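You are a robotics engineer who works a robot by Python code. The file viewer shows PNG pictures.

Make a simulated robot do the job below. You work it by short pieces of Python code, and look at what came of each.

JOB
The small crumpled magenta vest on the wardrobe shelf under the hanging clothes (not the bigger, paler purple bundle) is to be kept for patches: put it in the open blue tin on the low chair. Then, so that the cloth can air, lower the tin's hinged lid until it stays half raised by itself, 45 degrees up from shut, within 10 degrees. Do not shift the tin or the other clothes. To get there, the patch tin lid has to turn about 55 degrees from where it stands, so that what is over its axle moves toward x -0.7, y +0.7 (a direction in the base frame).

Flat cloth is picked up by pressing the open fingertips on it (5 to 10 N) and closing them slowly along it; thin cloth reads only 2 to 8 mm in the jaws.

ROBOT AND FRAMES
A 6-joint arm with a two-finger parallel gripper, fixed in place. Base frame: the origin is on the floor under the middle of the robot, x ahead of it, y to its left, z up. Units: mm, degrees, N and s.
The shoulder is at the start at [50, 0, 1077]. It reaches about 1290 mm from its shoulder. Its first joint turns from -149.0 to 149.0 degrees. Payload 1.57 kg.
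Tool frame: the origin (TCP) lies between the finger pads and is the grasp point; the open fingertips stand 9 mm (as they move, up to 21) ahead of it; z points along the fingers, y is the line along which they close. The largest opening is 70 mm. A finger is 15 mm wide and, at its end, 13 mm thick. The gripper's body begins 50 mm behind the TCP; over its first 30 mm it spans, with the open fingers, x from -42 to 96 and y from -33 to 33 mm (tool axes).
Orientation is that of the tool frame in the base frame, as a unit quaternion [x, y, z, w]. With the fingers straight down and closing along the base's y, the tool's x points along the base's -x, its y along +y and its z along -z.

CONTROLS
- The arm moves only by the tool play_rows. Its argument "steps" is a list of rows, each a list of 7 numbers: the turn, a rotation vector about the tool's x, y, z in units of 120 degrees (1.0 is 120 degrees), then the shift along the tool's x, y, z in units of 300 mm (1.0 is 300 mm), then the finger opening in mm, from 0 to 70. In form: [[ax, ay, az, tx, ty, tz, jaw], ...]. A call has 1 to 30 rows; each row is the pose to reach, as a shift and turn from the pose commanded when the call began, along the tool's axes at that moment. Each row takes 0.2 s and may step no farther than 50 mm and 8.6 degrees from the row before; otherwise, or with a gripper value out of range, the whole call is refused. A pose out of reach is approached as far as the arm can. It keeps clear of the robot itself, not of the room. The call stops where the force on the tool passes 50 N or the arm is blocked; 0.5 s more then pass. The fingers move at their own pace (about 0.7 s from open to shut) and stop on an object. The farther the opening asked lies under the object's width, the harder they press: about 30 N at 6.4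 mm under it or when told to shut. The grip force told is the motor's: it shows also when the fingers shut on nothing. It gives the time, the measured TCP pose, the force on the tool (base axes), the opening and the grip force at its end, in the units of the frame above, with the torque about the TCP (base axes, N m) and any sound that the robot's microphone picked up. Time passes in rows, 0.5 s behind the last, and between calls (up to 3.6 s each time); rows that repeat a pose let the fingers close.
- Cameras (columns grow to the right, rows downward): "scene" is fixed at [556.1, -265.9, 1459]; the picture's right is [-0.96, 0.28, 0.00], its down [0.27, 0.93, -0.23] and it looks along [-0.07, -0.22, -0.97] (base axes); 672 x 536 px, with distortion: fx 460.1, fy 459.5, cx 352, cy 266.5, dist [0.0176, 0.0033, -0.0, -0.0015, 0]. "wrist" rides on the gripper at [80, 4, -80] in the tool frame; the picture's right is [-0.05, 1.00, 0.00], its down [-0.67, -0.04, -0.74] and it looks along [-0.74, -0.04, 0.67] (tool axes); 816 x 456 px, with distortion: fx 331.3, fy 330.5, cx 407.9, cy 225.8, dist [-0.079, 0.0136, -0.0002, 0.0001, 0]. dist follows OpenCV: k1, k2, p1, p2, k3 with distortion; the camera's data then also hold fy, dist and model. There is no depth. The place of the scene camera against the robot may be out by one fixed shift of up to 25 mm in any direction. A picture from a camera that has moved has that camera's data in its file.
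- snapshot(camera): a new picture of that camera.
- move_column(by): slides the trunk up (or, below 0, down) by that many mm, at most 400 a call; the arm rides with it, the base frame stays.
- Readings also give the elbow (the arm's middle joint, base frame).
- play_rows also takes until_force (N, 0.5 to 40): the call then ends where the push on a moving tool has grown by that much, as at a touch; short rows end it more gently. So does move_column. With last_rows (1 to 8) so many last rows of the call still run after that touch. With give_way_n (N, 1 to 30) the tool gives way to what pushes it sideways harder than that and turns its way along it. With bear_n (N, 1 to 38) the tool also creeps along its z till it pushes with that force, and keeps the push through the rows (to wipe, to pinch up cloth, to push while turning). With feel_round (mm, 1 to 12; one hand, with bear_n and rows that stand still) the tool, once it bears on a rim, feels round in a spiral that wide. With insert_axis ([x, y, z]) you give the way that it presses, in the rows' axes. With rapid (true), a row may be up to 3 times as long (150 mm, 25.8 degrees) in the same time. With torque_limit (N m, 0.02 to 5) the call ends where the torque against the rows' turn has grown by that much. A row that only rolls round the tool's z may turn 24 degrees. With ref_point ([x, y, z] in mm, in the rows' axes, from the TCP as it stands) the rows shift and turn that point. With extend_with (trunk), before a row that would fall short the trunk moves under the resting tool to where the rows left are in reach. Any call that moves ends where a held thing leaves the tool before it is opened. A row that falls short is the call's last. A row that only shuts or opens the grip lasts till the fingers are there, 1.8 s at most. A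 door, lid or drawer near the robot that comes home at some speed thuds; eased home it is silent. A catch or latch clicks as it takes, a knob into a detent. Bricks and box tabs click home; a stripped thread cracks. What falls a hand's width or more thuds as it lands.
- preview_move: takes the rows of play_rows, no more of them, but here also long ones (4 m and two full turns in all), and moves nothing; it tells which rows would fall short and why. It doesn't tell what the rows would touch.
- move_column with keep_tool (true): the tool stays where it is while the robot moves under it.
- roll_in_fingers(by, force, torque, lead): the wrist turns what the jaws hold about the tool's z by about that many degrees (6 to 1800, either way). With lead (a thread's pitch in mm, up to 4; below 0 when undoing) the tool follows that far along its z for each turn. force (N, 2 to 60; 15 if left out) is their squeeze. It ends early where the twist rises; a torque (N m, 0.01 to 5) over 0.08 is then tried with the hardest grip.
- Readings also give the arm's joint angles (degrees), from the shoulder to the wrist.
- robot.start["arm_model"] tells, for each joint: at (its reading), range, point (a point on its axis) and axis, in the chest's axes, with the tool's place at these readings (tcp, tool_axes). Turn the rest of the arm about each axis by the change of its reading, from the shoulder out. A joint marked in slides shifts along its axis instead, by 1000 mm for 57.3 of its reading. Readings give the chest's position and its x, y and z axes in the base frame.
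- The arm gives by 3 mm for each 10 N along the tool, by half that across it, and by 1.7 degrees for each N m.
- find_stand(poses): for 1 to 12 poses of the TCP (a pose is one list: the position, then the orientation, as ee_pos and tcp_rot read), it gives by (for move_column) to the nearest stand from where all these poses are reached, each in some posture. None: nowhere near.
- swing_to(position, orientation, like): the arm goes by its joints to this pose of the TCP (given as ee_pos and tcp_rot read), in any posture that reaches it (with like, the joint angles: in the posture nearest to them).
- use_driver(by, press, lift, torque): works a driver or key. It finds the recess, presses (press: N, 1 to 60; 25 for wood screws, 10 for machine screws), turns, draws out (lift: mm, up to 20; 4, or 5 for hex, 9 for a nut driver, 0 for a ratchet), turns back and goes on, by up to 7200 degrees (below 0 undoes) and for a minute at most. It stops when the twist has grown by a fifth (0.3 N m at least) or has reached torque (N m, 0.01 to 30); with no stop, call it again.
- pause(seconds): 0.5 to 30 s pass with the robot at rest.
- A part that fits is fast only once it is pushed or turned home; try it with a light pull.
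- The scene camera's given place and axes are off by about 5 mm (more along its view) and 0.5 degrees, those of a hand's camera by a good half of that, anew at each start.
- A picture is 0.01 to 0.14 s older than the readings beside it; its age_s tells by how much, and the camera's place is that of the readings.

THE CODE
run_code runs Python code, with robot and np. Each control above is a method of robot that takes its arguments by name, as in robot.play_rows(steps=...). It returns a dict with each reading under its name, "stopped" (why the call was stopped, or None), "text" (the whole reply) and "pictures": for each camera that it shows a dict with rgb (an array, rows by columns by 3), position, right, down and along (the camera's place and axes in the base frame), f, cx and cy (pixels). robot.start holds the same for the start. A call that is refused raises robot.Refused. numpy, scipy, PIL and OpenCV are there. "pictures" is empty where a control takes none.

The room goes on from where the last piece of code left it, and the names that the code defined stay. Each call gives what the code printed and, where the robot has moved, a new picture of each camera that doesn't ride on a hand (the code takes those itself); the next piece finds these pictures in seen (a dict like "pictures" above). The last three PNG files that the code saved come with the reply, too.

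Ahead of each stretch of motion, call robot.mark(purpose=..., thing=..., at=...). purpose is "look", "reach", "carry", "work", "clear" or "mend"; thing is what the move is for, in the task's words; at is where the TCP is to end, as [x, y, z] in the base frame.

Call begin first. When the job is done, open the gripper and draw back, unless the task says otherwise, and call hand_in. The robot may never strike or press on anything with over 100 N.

Request:
begin()

```text
The code runs in /workdir/runs/start0.
clock: 0.0
ee_pos: [658.6, -415.7, 891.1]
tcp_rot: [0.0, 1.0, 0.0, 0.001]
force: [0.4, -0.1, 0.0]
torque: [0.02, -0.02, 0.0]
width: 69.6
finger_force: 0.2
joint angles: [34.3, 0.0, 6.5, 8.2, 0.0, -90.0, -34.3]
elbow: [576.6, -356.6, 1075.6]
trunk travel left (down, up): [-572.0, 398.0]
chest position: [0.9, -0.4, 1078.0]
chest axes: [[1.0, 0.0, 0.0001], [0.0, 1.0, 0.0], [-0.0001, 0.0, 1.0]]
at 0 s; pictures: scene
```

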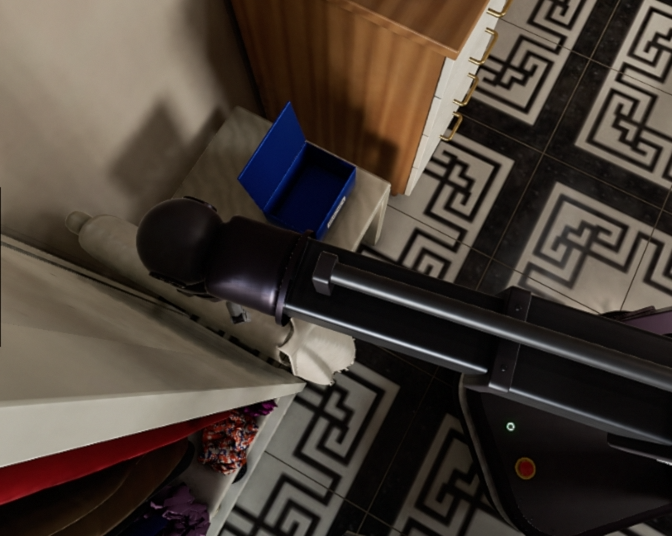

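```python
import json, cv2
from PIL import Image
print({k:(v if k!='pictures' else list(v.keys())) for k,v in robot.start.items() if k!='text'})
r=robot.snapshot(camera='wrist'); W0=r['pictures']['wrist']
print({k:v for k,v in W0.items() if k!='rgb'})
r=robot.snapshot(camera='scene'); S0=r['pictures']['scene']
print({k:v for k,v in S0.items() if k!='rgb'})
Image.fromarray(W0['rgb']).resize((1632,912),Image.LANCZOS).save('w0.png')
Image.fromarray(S0['rgb']).resize((1344,1072),Image.LANCZOS).save('s0.png')
```

```text
{'stopped': None, 'clock': 0.0, 'ee_pos': [658.6, -415.7, 891.1], 'tcp_rot': [0.0, 1.0, 0.0, 0.001], 'force': [0.4, -0.1, 0.0], 'torque': [0.02, -0.02, 0.0], 'width': 69.6, 'finger_force': 0.2, 'joint angles': [34.3, 0.0, 6.5, 8.2, 0.0, -90.0, -34.3], 'elbow': [576.6, -356.6, 1075.6], 'trunk travel left (down, up)': [-572.0, 398.0], 'chest position': [0.9, -0.4, 1078.0], 'chest axes': [[1.0, 0.0, 0.0001], [0.0, 1.0, 0.0], [-0.0001, 0.0, 1.0]], 'pictures': ['scene', 'wrist'], 'arm_model': {'at': [34.26, 0.01, 6.49, 8.24, 0.0, -90.0, -34.27], 'range': [[-147.0, 147.0], [0.0, 0.0], [0.0, 18.0], [0.0, 18.0], [-164.0, 164.0], [-115.0, 115.0], [-172.0, 172.0]], 'point': [[50.1, 0.0, -109.8], [50.1, 0.0, 0.2], [441.2, -266.4, 0.1], [576.5, -358.6, 0.1], [576.5, -358.6, 0.1], [659.2, -414.9, 0.1], [659.2, -414.9, -64.9]], 'axis': [[-0.0001, 0.0, -1.0], [0.0, 0.0, 0.0], [0.8265, -0.563, 0.0], [0.8265, -0.563, 0.0], [0.8265, -0.563, 0.0], [-0.563, -0.8265, 0.0], [0.0, 0.0, -1.0]], 'slides': [False, False, True, True, False, False, False], 'tcp': [659.1, -414.9, -186.0], 'tool_axes': [[-1.0, -0.0002, 0.0], [-0.0002, 1.0, 0.0], [0.0, 0.0, -1.0]]}}
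{'position': array([ 578.2, -410.1,  971.3]), 'right': array([ 5.210e-02,  9.986e-01, -1.000e-04]), 'down': array([ 0.6661, -0.0347,  0.7451]), 'along': array([ 0.7441, -0.0388, -0.667 ]), 'f': 331.3, 'cx': 407.9, 'cy': 225.8, 'fy': 330.5, 'dist': array([-0.079 ,  0.0136, -0.0002,  0.0001,  0.    ]), 'model': 'radial', 'age_s': 0.043}
{'position': array([ 556.1, -265.9, 1459. ]), 'right': array([-0.9595,  0.2817,  0.    ]), 'down': array([ 0.274 ,  0.9331, -0.2329]), 'along': array([-0.0656, -0.2235, -0.9725]), 'f': 460.1, 'cx': 352.0, 'cy': 266.5, 'fy': 459.5, 'dist': array([ 0.0176,  0.0033, -0.    , -0.0015,  0.    ]), 'model': 'radial', 'age_s': 0.048}
at 0 s; pictures: w0.png, s0.png
```

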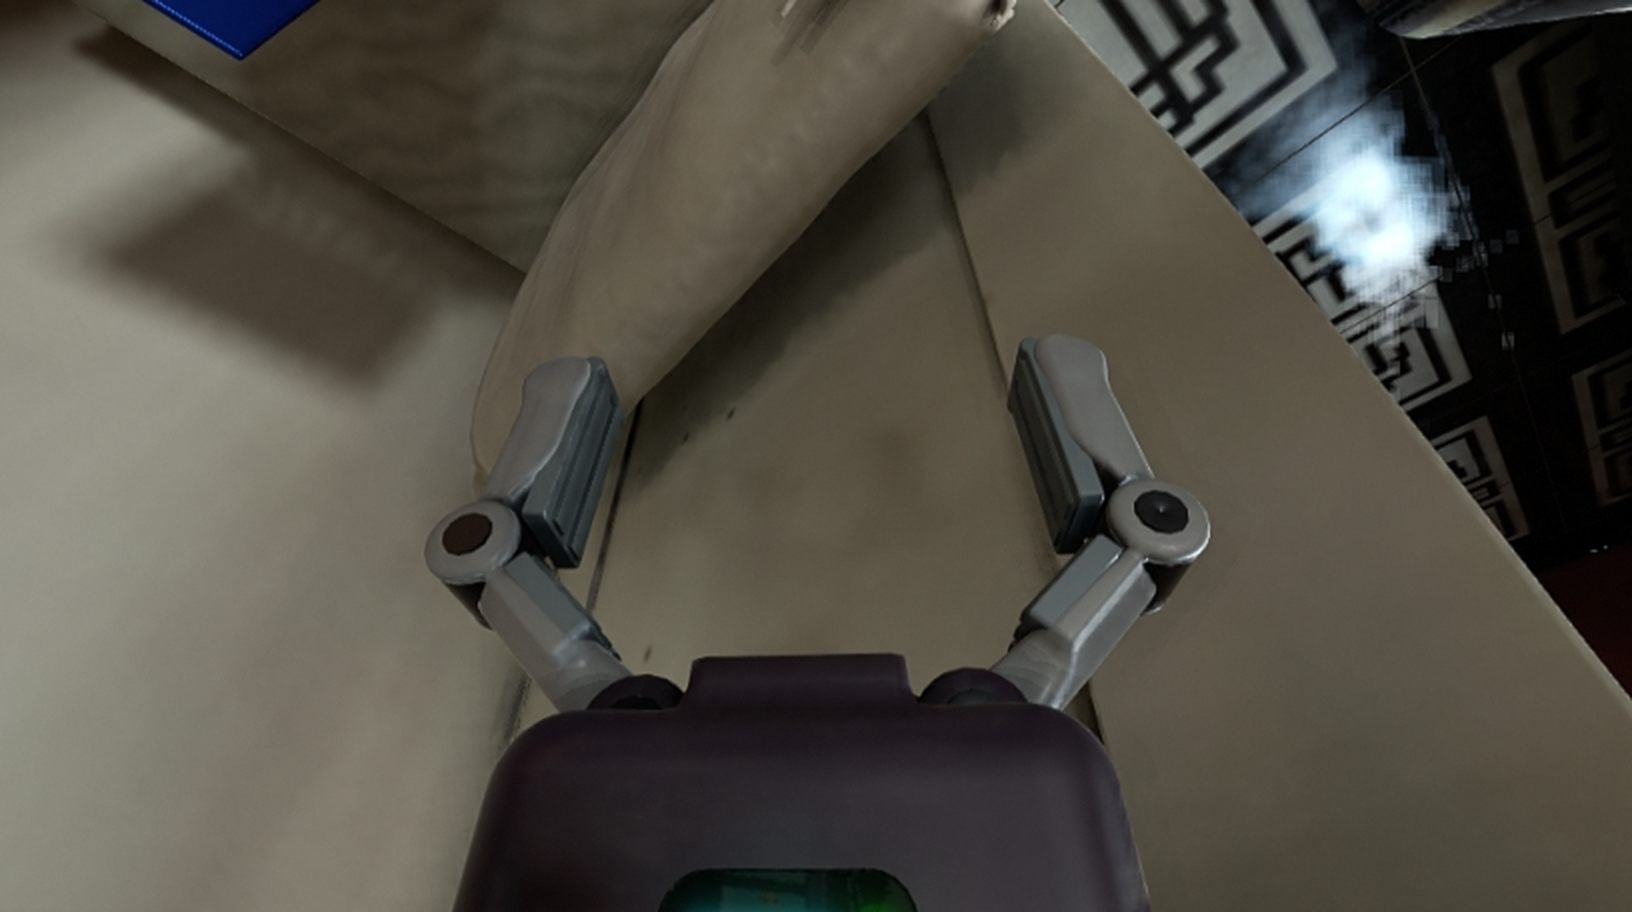

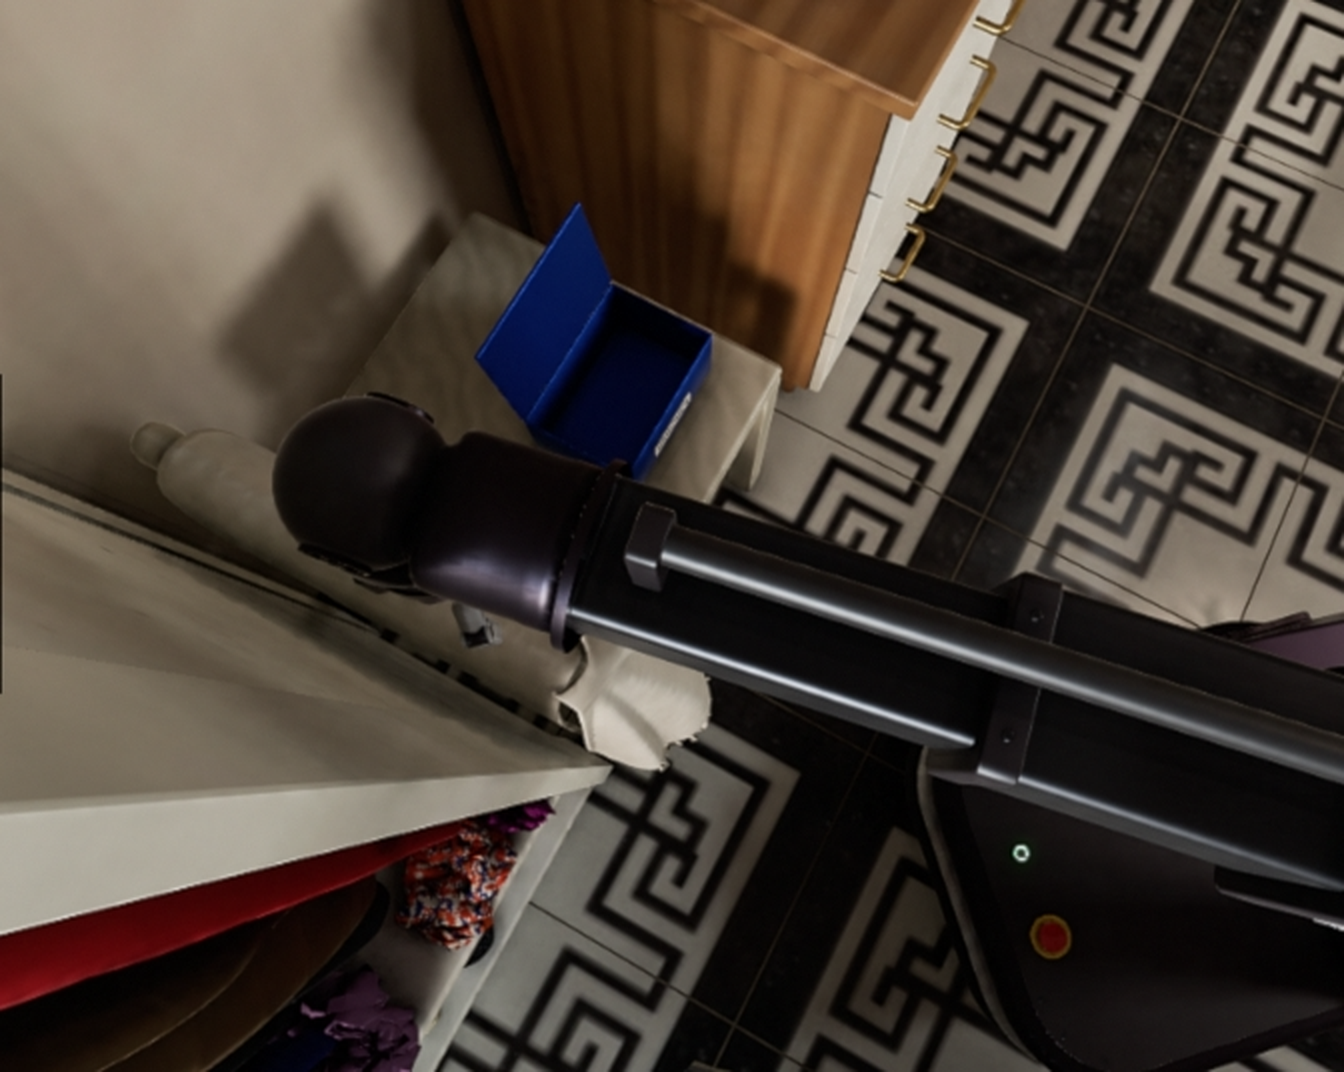

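```python
def K(P): return np.array([[P['f'],0,P['cx']],[0,P.get('fy',P['f']),P['cy']],[0,0,1.]])
def Rm(P): return np.stack([P['right'],P['down'],P['along']],1)
def ray(P,u,v):
    n=cv2.undistortPoints(np.array([[[u,v]]],float),K(P),np.array(P['dist'],float))[0,0]
    d=Rm(P)@np.array([n[0],n[1],1.]); return d/np.linalg.norm(d)
def atz(P,u,v,z):
    d=ray(P,u,v); o=np.array(P['position']); return o+d*(z-o[2])/d[2]
def proj(P,X):
    X=np.atleast_2d(np.array(X,float)); c=(X-np.array(P['position']))@Rm(P)
    uv,_=cv2.projectPoints(c,np.zeros(3),np.zeros(3),K(P),np.array(P['dist'],float)); return uv[:,0]
def crop(P,x0,y0,x1,y1,s,name,gamma=1.0,grid=20):
    im=P['rgb'][y0:y1,x0:x1].astype(float)/255
    im=(im**gamma*255).astype(np.uint8)
    im=cv2.resize(im,None,fx=s,fy=s,interpolation=cv2.INTER_CUBIC)
    im=np.ascontiguousarray(im)
    if grid:
        for x in range((x0//grid+1)*grid,x1,grid):
            X=int((x-x0+.5)*s); cv2.line(im,(X,0),(X,10),(255,255,0),1); cv2.putText(im,str(x),(X-12,24),0,.45,(255,255,0),1)
        for y in range((y0//grid+1)*grid,y1,grid):
            Y=int((y-y0+.5)*s); cv2.line(im,(0,Y),(10,Y),(255,255,0),1); cv2.putText(im,str(y),(12,Y+4),0,.45,(255,255,0),1)
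    Image.fromarray(im).save(name); return im
crop(S0,120,330,380,536,5,'a.png',0.6)
crop(S0,200,80,420,280,6,'b.png',0.6)
for z in (0,200,300,400,500,600):
    print(z,'vest',atz(S0,262,408,z).round(), 'tin',atz(S0,355,167,z).round(), 'chair corner',atz(S0,390,184,z).round())
print('wardrobe corner floor',atz(S0,305,384,0), atz(S0,209,536,0))
print('chair leg', atz(S0,376,243,0))
print('dresser', atz(S0,408,195,0),atz(S0,265,115,0))
```

```text
0 vest [ 843. -255.    0.] tin [ 349. -936.    0.] chair corner [ 252. -842.    0.]
200 vest [ 804. -256.  200.] tin [ 377. -844.  200.] chair corner [ 294. -763.  200.]
300 vest [ 784. -257.  300.] tin [ 391. -798.  300.] chair corner [ 314. -724.  300.]
400 vest [ 765. -258.  400.] tin [ 405. -752.  400.] chair corner [ 335. -684.  400.]
500 vest [ 745. -258.  500.] tin [ 420. -706.  500.] chair corner [ 356. -645.  500.]
600 vest [ 725. -259.  600.] tin [ 434. -660.  600.] chair corner [ 377. -605.  600.]
wardrobe corner floor [ 700.4419878  -285.67257333    0.        ] [1067.79160813   39.93797575    0.        ]
chair leg [ 359.14209055 -655.52846163    0.        ]
dresser [ 205.44495581 -786.92800538    0.        ] [  596.80939828 -1215.63286949     0.        ]
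at 0 s; pictures: a.png, b.png
```

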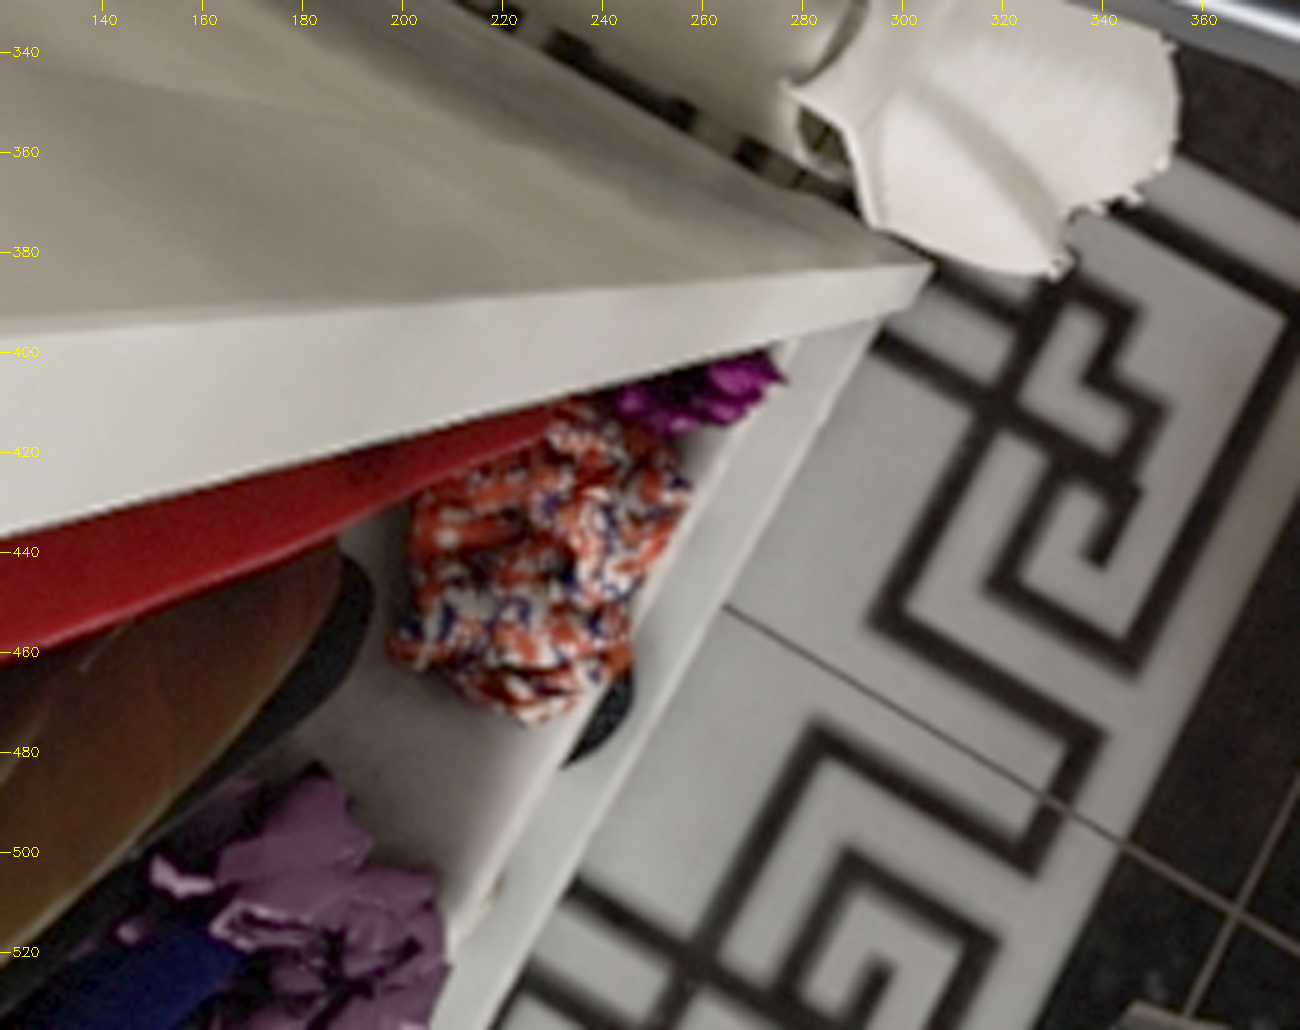

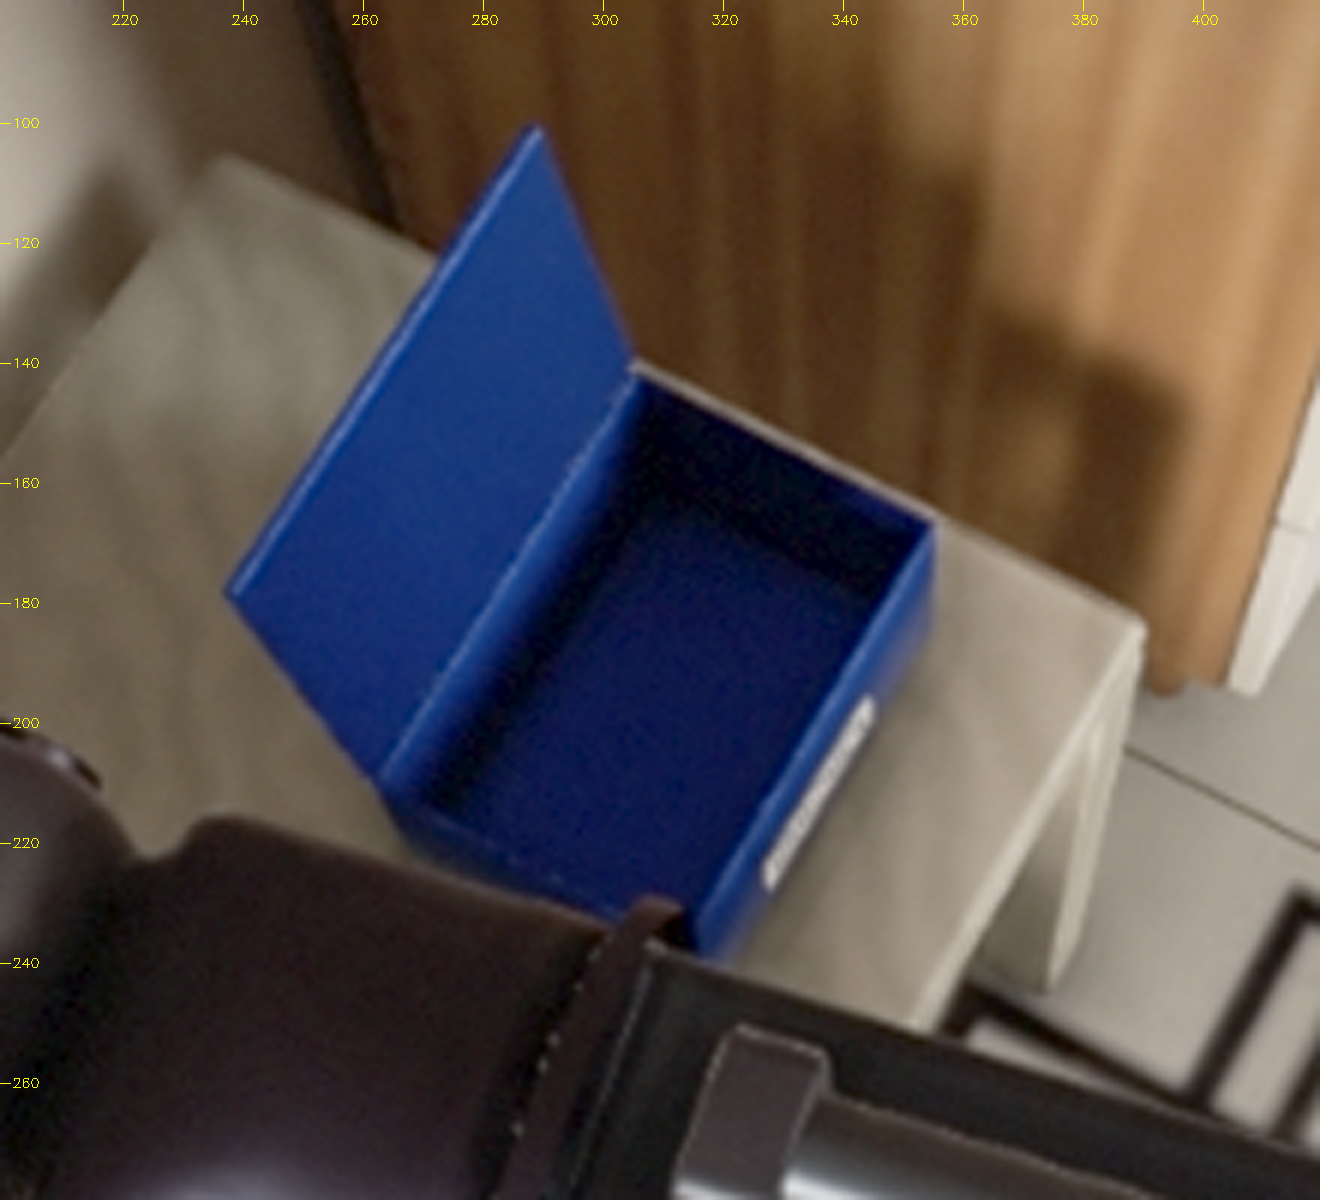

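```python
def c2(x0,y0,s): return lambda X,Y:(x0+X/s-.5,y0+Y/s-.5)
a=c2(120,330,5); b=c2(200,80,6)
for p in [(935,265),(872,325),(725,605),(570,878),(490,1025)]:
    print(p, atz(S0,*a(*p),0).round(1))
A=atz(S0,*a(872,325),0);B=atz(S0,*a(490,1025),0)
u=(B-A)/np.linalg.norm(B-A); n=np.array([u[1],-u[0],0]); print(u,n,np.degrees(np.arctan2(u[1],u[0])))
O=atz(S0,*a(935,265),0)
def onplane(P,uu,vv,p0,nn):
    d=ray(P,uu,vv);o=np.array(P['position']); return o+d*((p0-o)@nn)/(d@nn)
def wf(X): return np.array([(X-O)@u,(X-O)@n,X[2]])
for dn in (0,20,40):
    print(dn,[wf(onplane(S0,*a(*p),O+dn*n,n)).round() for p in [(795,345),(690,520),(450,950),(0,335),(0,540),(500,300),(550,405)]])
print('cam',wf(S0['position']),'shoulder',wf(np.array([50,0,1077])),'tcp',wf(np.array(robot.start['ee_pos'])))
# floor tile lines
for p in [(975,1015),(1300,775)]: print(atz(S0,*a(*p),0))
for z in (480,520,560):
    print(z,[atz(S0,*b(*p),z).round() for p in [(637,370),(935,522),(700,950),(380,780)]])
```

```text
(935, 265) [ 694.9 -288.7    0. ]
(872, 325) [ 740.9 -265.3    0. ]
(725, 605) [ 864.4 -135.3    0. ]
(570, 878) [984.3 -17.8   0. ]
(490, 1025) [1044.    43.2    0. ]
[0.70098682 0.71317423 0.        ] [ 0.71317423 -0.70098682  0.        ] 45.49376979098051
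0 [array([ 31.,   0., 454.]), array([106.,  -0., 479.]), array([280.,  -0., 485.]), array([  -7.,    0., 1177.]), array([  23.,   -0., 1140.]), array([ -5.,  -0., 964.]), array([ 26.,   0., 859.])]
20 [array([ 50.,  20., 279.]), array([138.,  20., 309.]), array([343.,  20., 315.]), array([   6.,   20., 1128.]), array([  42.,   20., 1085.]), array([  8.,  20., 878.]), array([ 45.,  20., 755.])]
40 [array([ 70.,  40., 104.]), array([171.,  40., 139.]), array([406.,  40., 146.]), array([  19.,   40., 1079.]), array([  60.,   40., 1030.]), array([ 21.,  40., 792.]), array([ 64.,  40., 651.])]
cam [ -81.03941009 -114.94361826 1459.        ] shoulder [-246.17581067 -662.27349064 1077.        ] tcp [-116.02176093   63.16456552  891.1       ]
[779.2069872  117.13426487   0.        ]
[564.76736034  49.8729886    0.        ]
480 [array([ 509., -811.,  480.]), array([ 416., -717.,  480.]), array([ 548., -576.,  480.]), array([ 645., -674.,  480.])]
520 [array([ 511., -788.,  520.]), array([ 421., -698.,  520.]), array([ 548., -564.,  520.]), array([ 642., -658.,  520.])]
560 [array([ 513., -766.,  560.]), array([ 427., -680.,  560.]), array([ 549., -551.,  560.]), array([ 638., -641.,  560.])]
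at 0 s; pictures: none, as the robot has not moved
```

```python
from scipy.spatial.transform import Rotation as Rot, Slerp
u=np.array([1,1,0])/2**.5; n=np.array([1,-1,0])/2**.5; ez=np.array([0,0,1.])
def bf(uu,nn,z): return O+uu*u+nn*n+z*ez
cur_p=np.array(robot.start['ee_pos']); cur_R=Rot.from_quat(robot.start['tcp_rot'])
def row(p,R,jaw,p0=None,R0=None):
    p0=cur_p if p0 is None else p0; R0=cur_R if R0 is None else R0
    return list((R0.inv()*R).as_rotvec(degrees=True)/120)+list(R0.inv().apply(np.array(p)-p0)/300)+[float(jaw)]
print(robot.preview_move(steps=[row(cur_p+[0,0,-d],cur_R,70) for d in (20,40,60,80,100,150,200)])['text'])
print(robot.preview_move(steps=[row(p,cur_R,70) for p in ([560,-300,860],[590,-150,800],[640,-80,720])])['text'])
crop(S0,280,440,560,536,5,'a.png',0.6)
for z in (0,300,600,900): print(z, wf(atz(S0,350,532,z)).round())
```

```text
would fall short: row 1, 2, 3, 4, 5, 6, 7 (row 1: the arm can't take that pose from this posture; short by 20.0 mm and 0.0 degrees; the last pose is in reach with the trunk moved by -200.0 mm; with extend_with the robot looks for a place from which the rows are in reach)
would fall short: row 1, 2, 3 (row 1: the arm can't take that pose from this posture; short by 146.0 mm and 0.0 degrees; no clear posture reaches the last pose from here; with extend_with the robot looks for a place from which the rows are in reach)
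0 [ 297. -316.    0.]
300 [ 219. -274.  300.]
600 [ 141. -233.  600.]
900 [  63. -191.  900.]
at 0 s; pictures: scene, a.png
```

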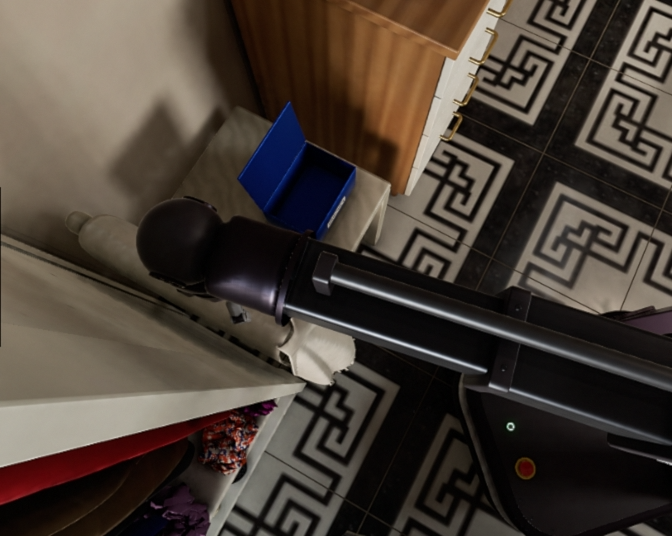

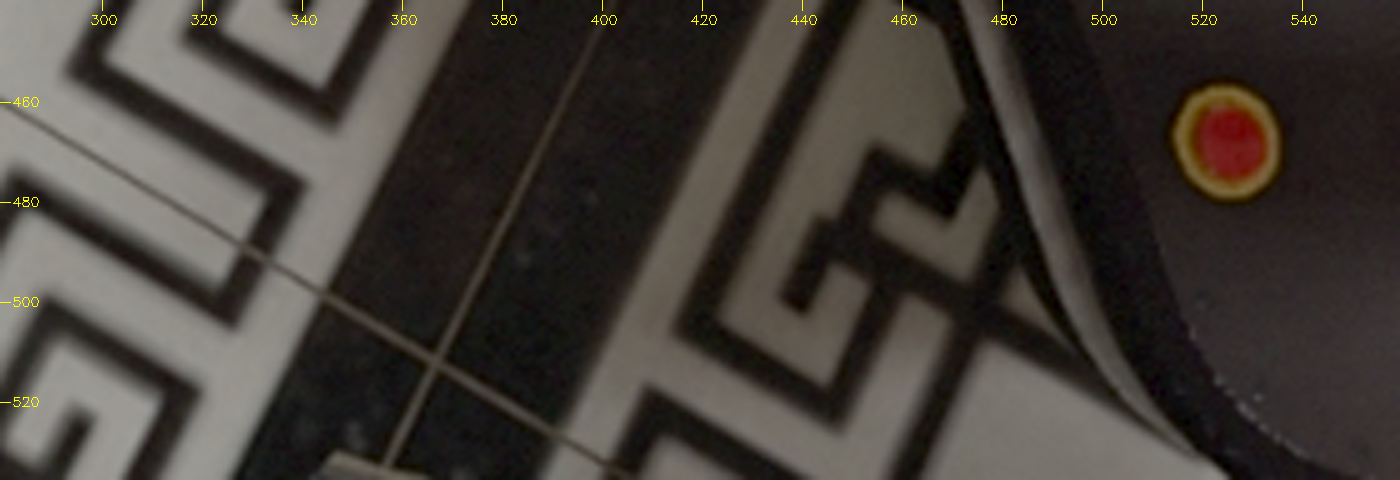

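```python
z=cur_p[2]
print(robot.preview_move(steps=[row(p,cur_R,70) for p in ([630,-390,z],[560,-300,z],[590,-150,z],[640,-80,z])])['text'])
print(robot.preview_move(steps=[row(cur_p+[0,0,-d],cur_R,70) for d in (1,2,3,5,8,12)])['text'])
print(robot.preview_move(steps=[row(cur_p+[0,0,d],cur_R,70) for d in (5,10,20)])['text'])
print(robot.find_stand(poses=[[640,-80,720,0,1,0,0]]))
print(robot.find_stand(poses=[[640,-80,720,0,1,0,0],[640,-80,700,0,1,0,0]]))
help(robot.play_rows); help(robot.swing_to); help(robot.move_column)
```

```text
every row is in reach
would fall short: row 3, 4, 5, 6 (row 3: the arm can't take that pose from this posture; short by 3.0 mm and 0.0 degrees; no clear posture reaches the last pose from here; with extend_with the robot looks for a place from which the rows are in reach)
would fall short: row 1, 2, 3 (row 1: the arm can't take that pose from this posture; short by 5.0 mm and 0.0 degrees; no clear posture reaches the last pose from here; with extend_with the robot looks for a place from which the rows are in reach)
{'stopped': None, 'text': 'by: None', 'by': None, 'pictures': {}}
{'stopped': None, 'text': 'by: None', 'by': None, 'pictures': {}}
Help on function call in module __main__:

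call(**given)

Help on function call in module __main__:

call(**given)

Help on function call in module __main__:

call(**given)
at 0 s; pictures: scene
```

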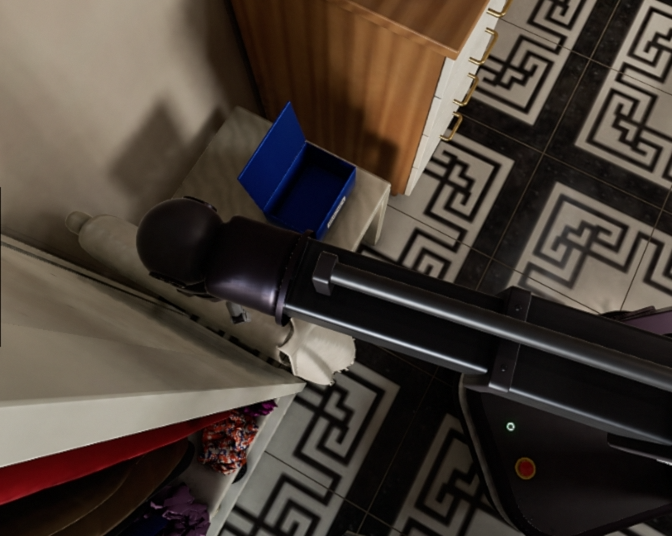

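```python
from scipy.interpolate import CubicSpline
L=186.0
def Rtool(head,tilt=0,tdir=None):
    # head: heading (deg, base) of tool -x when vertical; then fingers tilt by `tilt` toward heading tdir
    R=Rot.from_euler('z',head,degrees=True)*Rot.from_quat([0,1,0,0])
    if tilt:
        t=np.radians(head if tdir is None else tdir); ax=np.array([np.sin(t),-np.cos(t),0])
        R=Rot.from_rotvec(ax*np.radians(tilt))*R
    return R
cur_R=Rtool(0)
last=robot.start
def wrist_of(p,R): return np.array(p)-L*R.apply([0,0,1.])
def show(r):
    for k in ('stopped','clock','ee_pos','tcp_rot','force','torque','width','finger_force','joint angles','chest position'): print(k,r.get(k),end='; ')
    print()
    extra=[l for l in r['text'].split('\n') if not any(l.startswith(k) for k in ('clock','ee_pos','tcp_rot','force:','torque','width','finger_force','joint angles','chest','elbow','trunk travel'))]
    print(extra)
def path(wps,Rs,jaws,N,ease=True):
    # wps: wrist xy waypoints after the current one; returns poses
    w0=wrist_of(cur_p,cur_R); P=np.array([w0[:2]]+[np.array(w)[:2] for w in wps]); RR=[cur_R]+list(Rs)
    d=[np.linalg.norm(P[i+1]-P[i])+3*np.degrees((RR[i].inv()*RR[i+1]).magnitude())+1e-3 for i in range(len(P)-1)]
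    s=np.r_[0,np.cumsum(d)]; s/=s[-1]
    cs=CubicSpline(s,P,bc_type='natural'); sl=Slerp(s,Rot.concatenate(RR))
    t=np.arange(1,N+1)/N
    if ease: t=0.5*t+0.5*(0.5-0.5*np.cos(np.pi*t))
    t=np.clip(t,0,1)
    out=[]
    for ti in t:
        R=sl(ti); w=np.r_[cs(ti),w0[2]]
        out.append((w+L*R.apply([0,0,1.]),R,float(np.interp(ti,s,jaws))))
    return out
def rows_of(poses): return [row(p,R,j) for p,R,j in poses]
def steps_info(poses):
    pp=[cur_p]+[p for p,_,_ in poses]; RR=[cur_R]+[R for _,R,_ in poses]
    return max(np.linalg.norm(pp[i+1]-pp[i]) for i in range(len(poses))), max(np.degrees((RR[i].inv()*RR[i+1]).magnitude()) for i in range(len(poses)))
def play(poses,**kw):
    global cur_p,cur_R,last
    r=robot.play_rows(steps=rows_of(poses),**kw); last=r
    if r['stopped'] is None and np.linalg.norm(np.array(r['ee_pos'])-poses[-1][0])<6:
        cur_p,cur_R=np.array(poses[-1][0]),poses[-1][1]
    else:
        cur_p,cur_R=np.array(r['ee_pos']),Rot.from_quat(r['tcp_rot'])
    show(r); return r
def column(by,**kw):
    global cur_p,last
    z0=last['chest position'][2]
    r=robot.move_column(by=float(by),**kw); last=r
    cur_p=cur_p+[0,0,by if r['stopped'] is None else r['chest position'][2]-z0]
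    show(r); return r
def snap(cam='wrist',name=None,s=2,gamma=0.75):
    P=robot.snapshot(camera=cam)['pictures'][cam]
    if name: crop(P,0,0,P['rgb'].shape[1],P['rgb'].shape[0],s,name,gamma,grid=50)
    return P
poses=path([bf(-95,-60,0),bf(0,-135,0),bf(130,-150,0)],[Rtool(-15),Rtool(-36),Rtool(-58)],[70]*4,14)
print(steps_info(poses)); print([wf(p).round() for p,_,_ in poses])
pv=robot.preview_move(steps=rows_of(poses))['text']; print(pv)
if pv.startswith('every'):
    robot.mark(purpose='reach',thing='small crumpled magenta vest',at=[float(x) for x in poses[-1][0]])
    r=play(poses)
    W1=snap('wrist','w1.png')
```

```text
(np.float64(34.16424852512921), np.float64(5.7508149983893695))
[array([-115.,   46.,  891.]), array([-114.,   23.,  891.]), array([-111.,   -5.,  891.]), array([-105.,  -34.,  891.]), array([-93., -63., 891.]), array([-74., -90., 891.]), array([ -48., -112.,  891.]), array([ -18., -128.,  891.]), array([  13., -139.,  891.]), array([  43., -145.,  891.]), array([  70., -148.,  891.]), array([  94., -149.,  891.]), array([ 114., -150.,  891.]), array([ 130., -150.,  891.])]
every row is in reach
stopped None; clock 3.3; ee_pos [681.5, -91.4, 891.2]; tcp_rot [0.485, 0.874, 0.002, -0.001]; force [0.7, -0.1, -0.2]; torque [0.01, -0.03, 0.03]; width 69.6; finger_force 0.1; joint angles [8.2, 0.0, 3.7, 5.3, 0.1, -90.0, 49.8]; chest position [0.9, -0.6, 1078.0]; 
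["joints allow a turn about the tool's z of: [120.0, -220.0]"]
at 3 s; pictures: scene, w1.png
```

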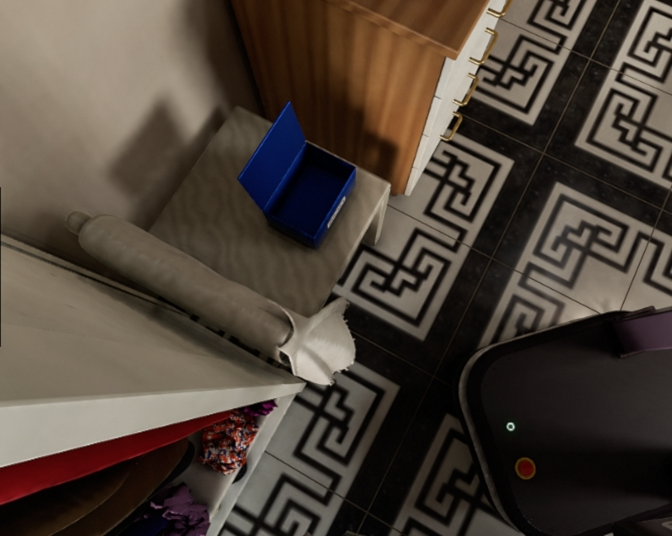

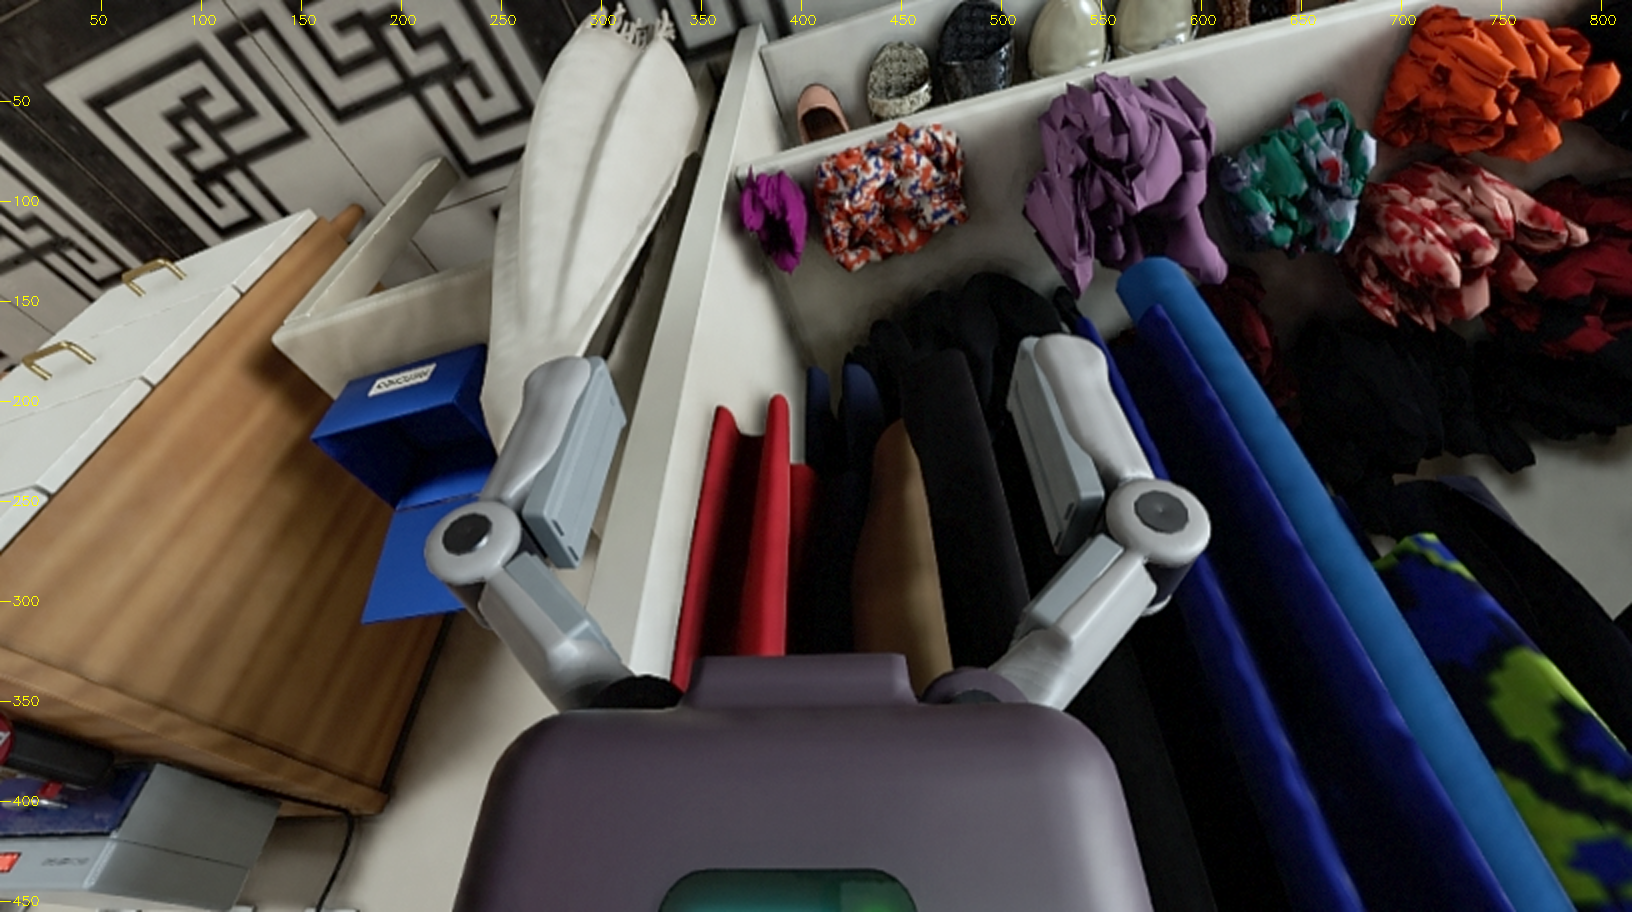

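```python
S1=seen['scene']
def tri(obs):
    A=np.zeros((3,3));bb=np.zeros(3)
    for P,(uu,vv) in obs:
        d=ray(P,uu,vv);M=np.eye(3)-np.outer(d,d);A+=M;bb+=M@np.array(P['position'])
    X=np.linalg.solve(A,bb)
    return X,[np.round(proj(P,X)[0]-np.array(p),1) for P,p in obs]
crop(W1,340,0,520,220,6,'a.png',0.7)
crop(W1,120,140,280,330,6,'b.png',0.6)
crop(S1,200,80,420,280,6,'c.png',0.6)
```

```text
at 3 s; pictures: a.png, b.png, c.png
```

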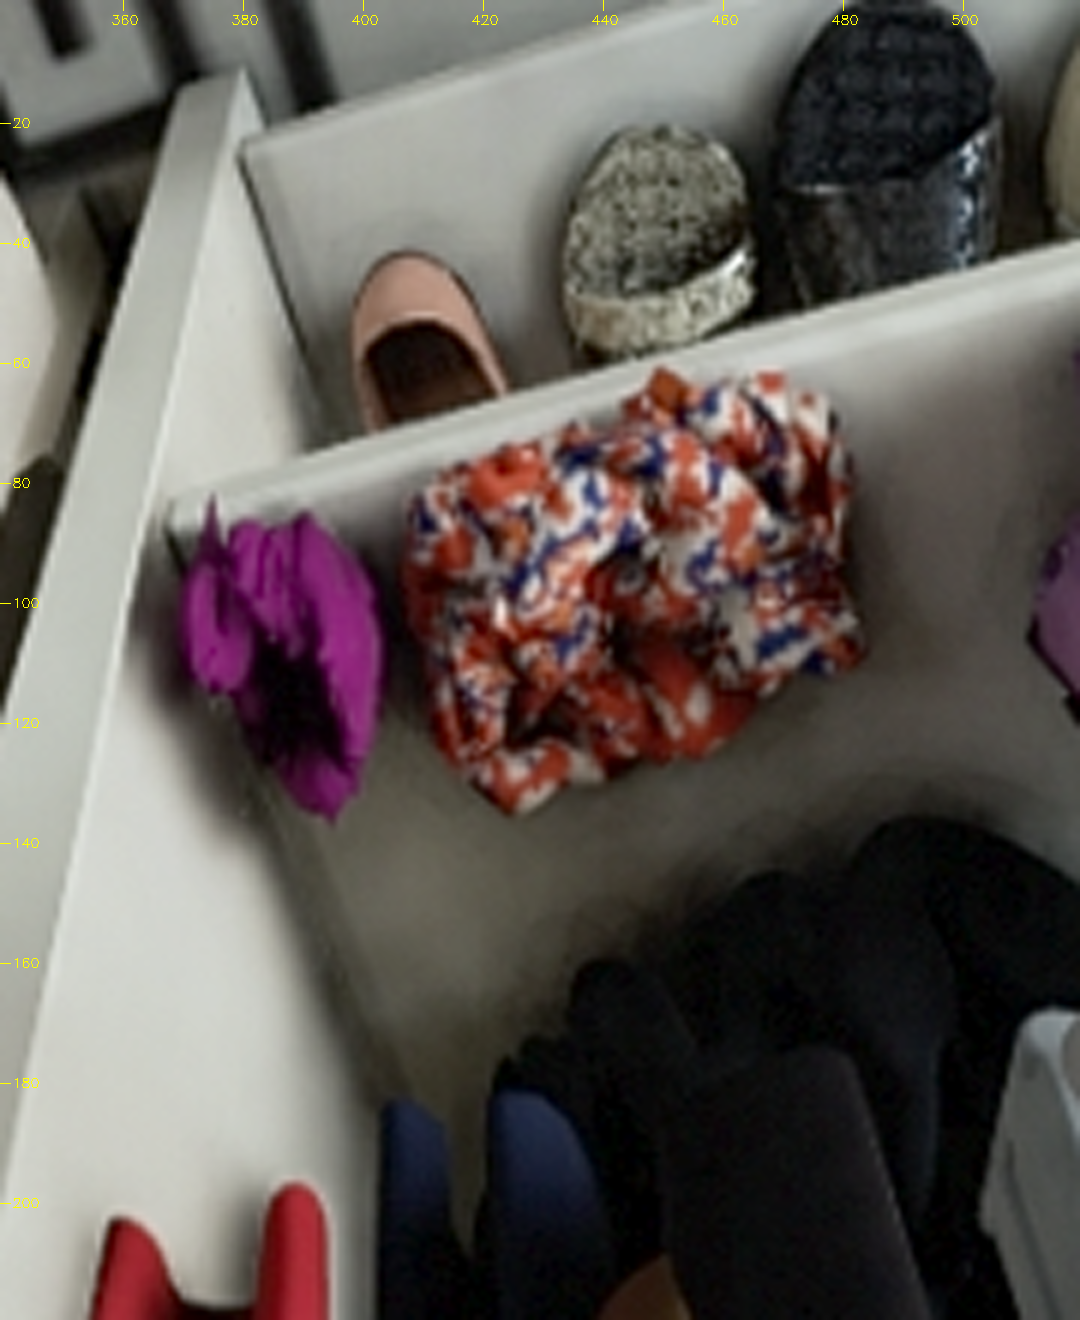

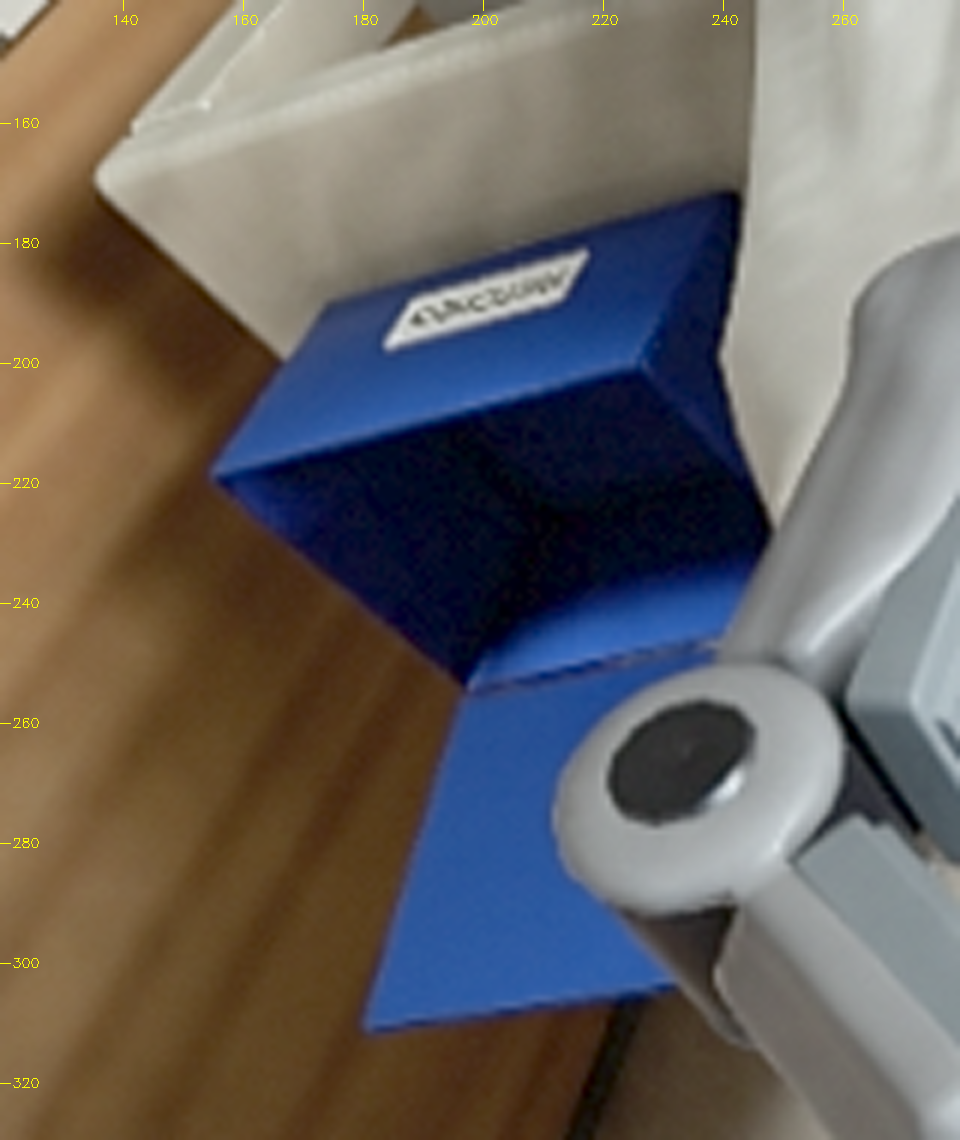

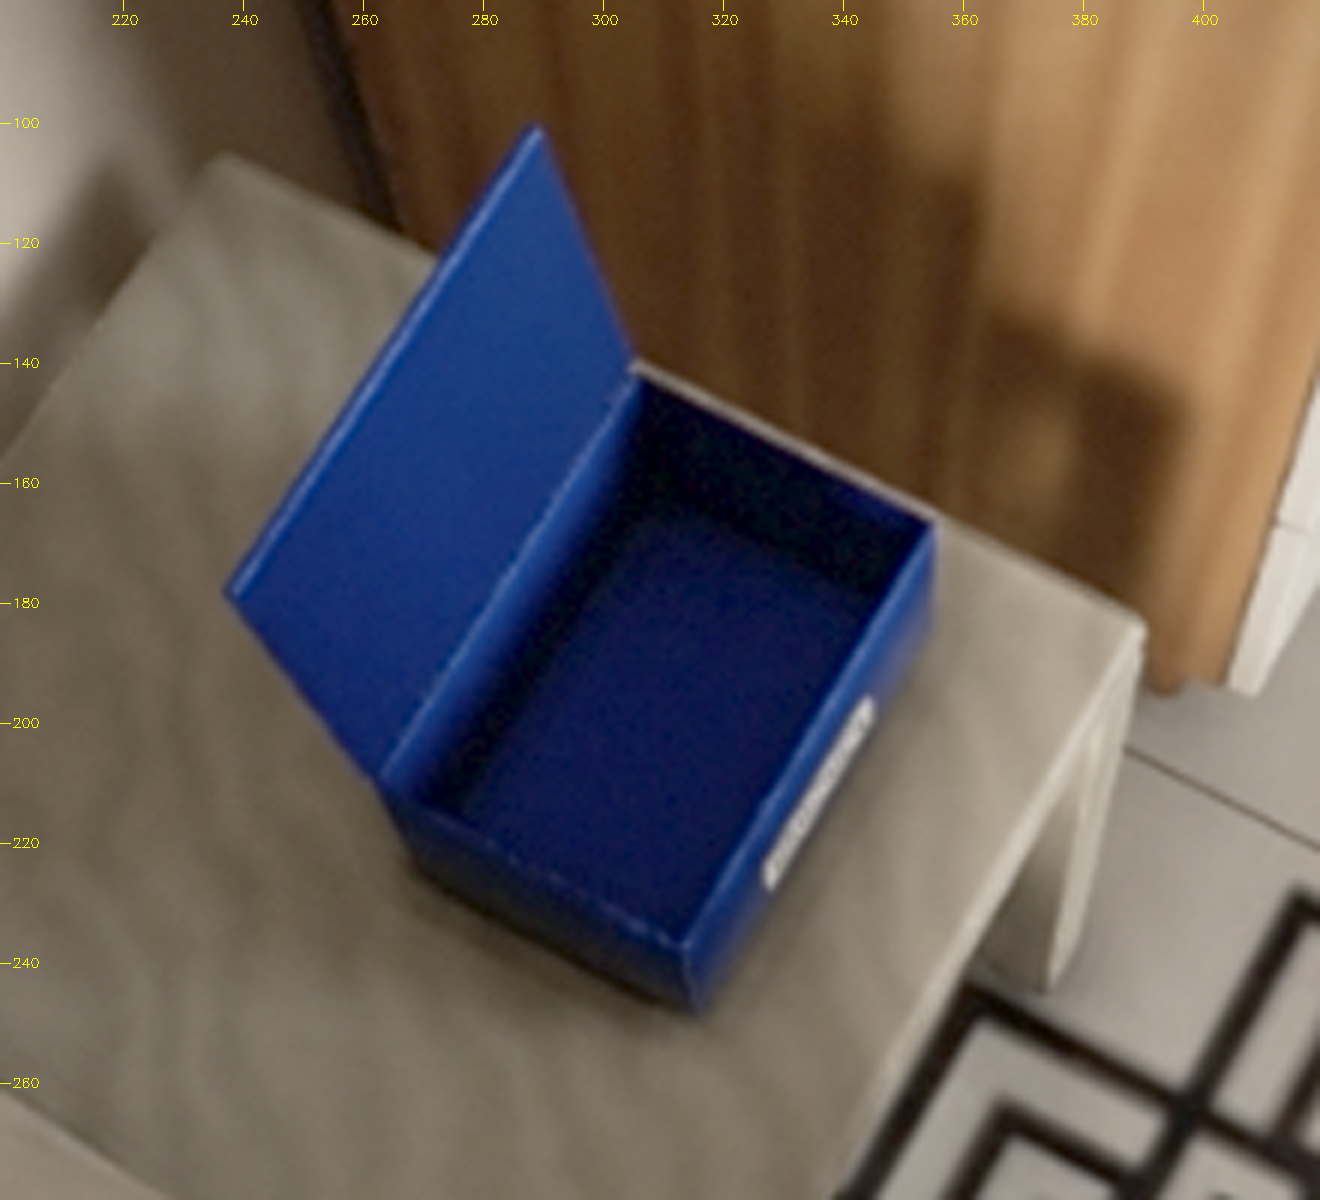

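```python
wa=c2(340,0,6); wb=c2(120,140,6)
pts={'tin front far':(b(935,522),wb(212,475)),'tin front near':(b(683,947),wb(642,368)),'tin bottom near':(b(700,1015),wb(738,195)),
'hinge far':(b(637,370),wb(468,692)),'lid far':(b(538,125),wb(365,1033)),'chair corner':(b(1143,625),wb(97,182)),
'panel foot out':(a(935,265),wa(178,88)),'vest spike':(a(787,382),wa(212,497)),'plinth':(a(872,325),wa(243,150))}
for k,(s,w) in pts.items():
    X,e=tri([(S1,s),(W1,w)]); print(k,X.round(),wf(X).round(),e)
print('panel foot',wf(atz(W1,*wa(178,88),0)).round(),wf(atz(W1,*wa(243,68),0)).round())
for z in (330,360,390,420,450):
    print(z,[wf(atz(W1,*wa(*p),z)).round() for p in [(172,525),(1080,268),(400,1080)]],[wf(atz(S1,*a(*p),z)).round() for p in [(795,345),(450,950)]])
```

```text
tin front far [ 417. -696.  521.] [-485.   92.  521.] [array([2.2, 0.1]), array([2.4, 1.2])]
tin front near [ 549. -564.  523.] [-298.   92.  523.] [array([ 2.2, -0.1]), array([2.3, 1.3])]
tin bottom near [ 550. -564.  435.] [-297.   93.  435.] [array([ 1.9, -0.1]), array([2. , 1.2])]
hinge far [ 507. -786.  522.] [-485.  219.  522.] [array([ 2., -0.]), array([1.9, 0.9])]
lid far [ 522. -807.  655.] [-488.  244.  655.] [array([ 1.8, -0.1]), array([1.6, 0.7])]
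chair corner [ 338. -670.  434.] [-522.   17.  434.] [array([1.8, 0.2]), array([2.1, 1.2])]
panel foot out [ 684. -286.   21.] [ -6. -10.  21.] [array([ 3.1, -0.2]), array([2.8, 2.7])]
vest spike [ 716. -253.  451.] [ 40. -10. 451.] [array([ 3.5, -0.8]), array([3.9, 2.7])]
plinth [ 713. -263.  134.] [ 31.  -5. 134.] [array([ 4.1, -0.4]), array([3.9, 3.4])]
panel foot [-15. -13.   0.] [ 15. -12.   0.]
330 [array([ -7.,  38., 330.]), array([290.,  36., 330.]), array([ -2., 290., 330.])] [array([ 45.,  14., 330.]), array([337.,  15., 330.])]
360 [array([  1.,  26., 360.]), array([283.,  24., 360.]), array([  5., 266., 360.])] [array([ 41.,  10., 360.]), array([326.,  12., 360.])]
390 [array([  8.,  13., 390.]), array([277.,  11., 390.]), array([ 12., 242., 390.])] [array([ 38.,   7., 390.]), array([315.,   8., 390.])]
420 [array([ 15.,   1., 420.]), array([270.,  -1., 420.]), array([ 20., 218., 420.])] [array([ 34.,   4., 420.]), array([304.,   5., 420.])]
450 [array([ 23., -12., 450.]), array([264., -13., 450.]), array([ 27., 194., 450.])] [array([ 31.,   0., 450.]), array([293.,   2., 450.])]
at 3 s; pictures: none, as the robot has not moved
```

```python
robot.mark(purpose='reach',thing='small crumpled magenta vest',at=[float(x) for x in cur_p+[0,0,-310]])
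r=column(-310)
W2=snap('wrist','w2.png')
```

```text
stopped None; clock 7.2; ee_pos [681.6, -90.9, 581.7]; tcp_rot [0.485, 0.874, 0.002, -0.001]; force [-0.4, -0.6, -0.1]; torque [-0.01, -0.01, 0.0]; width 69.6; finger_force 0.1; joint angles [8.2, 0.0, 3.7, 5.3, 0.2, -90.0, 49.7]; chest position [-0.2, -0.4, 766.5]; 
[]
at 7 s; pictures: scene, w2.png
```

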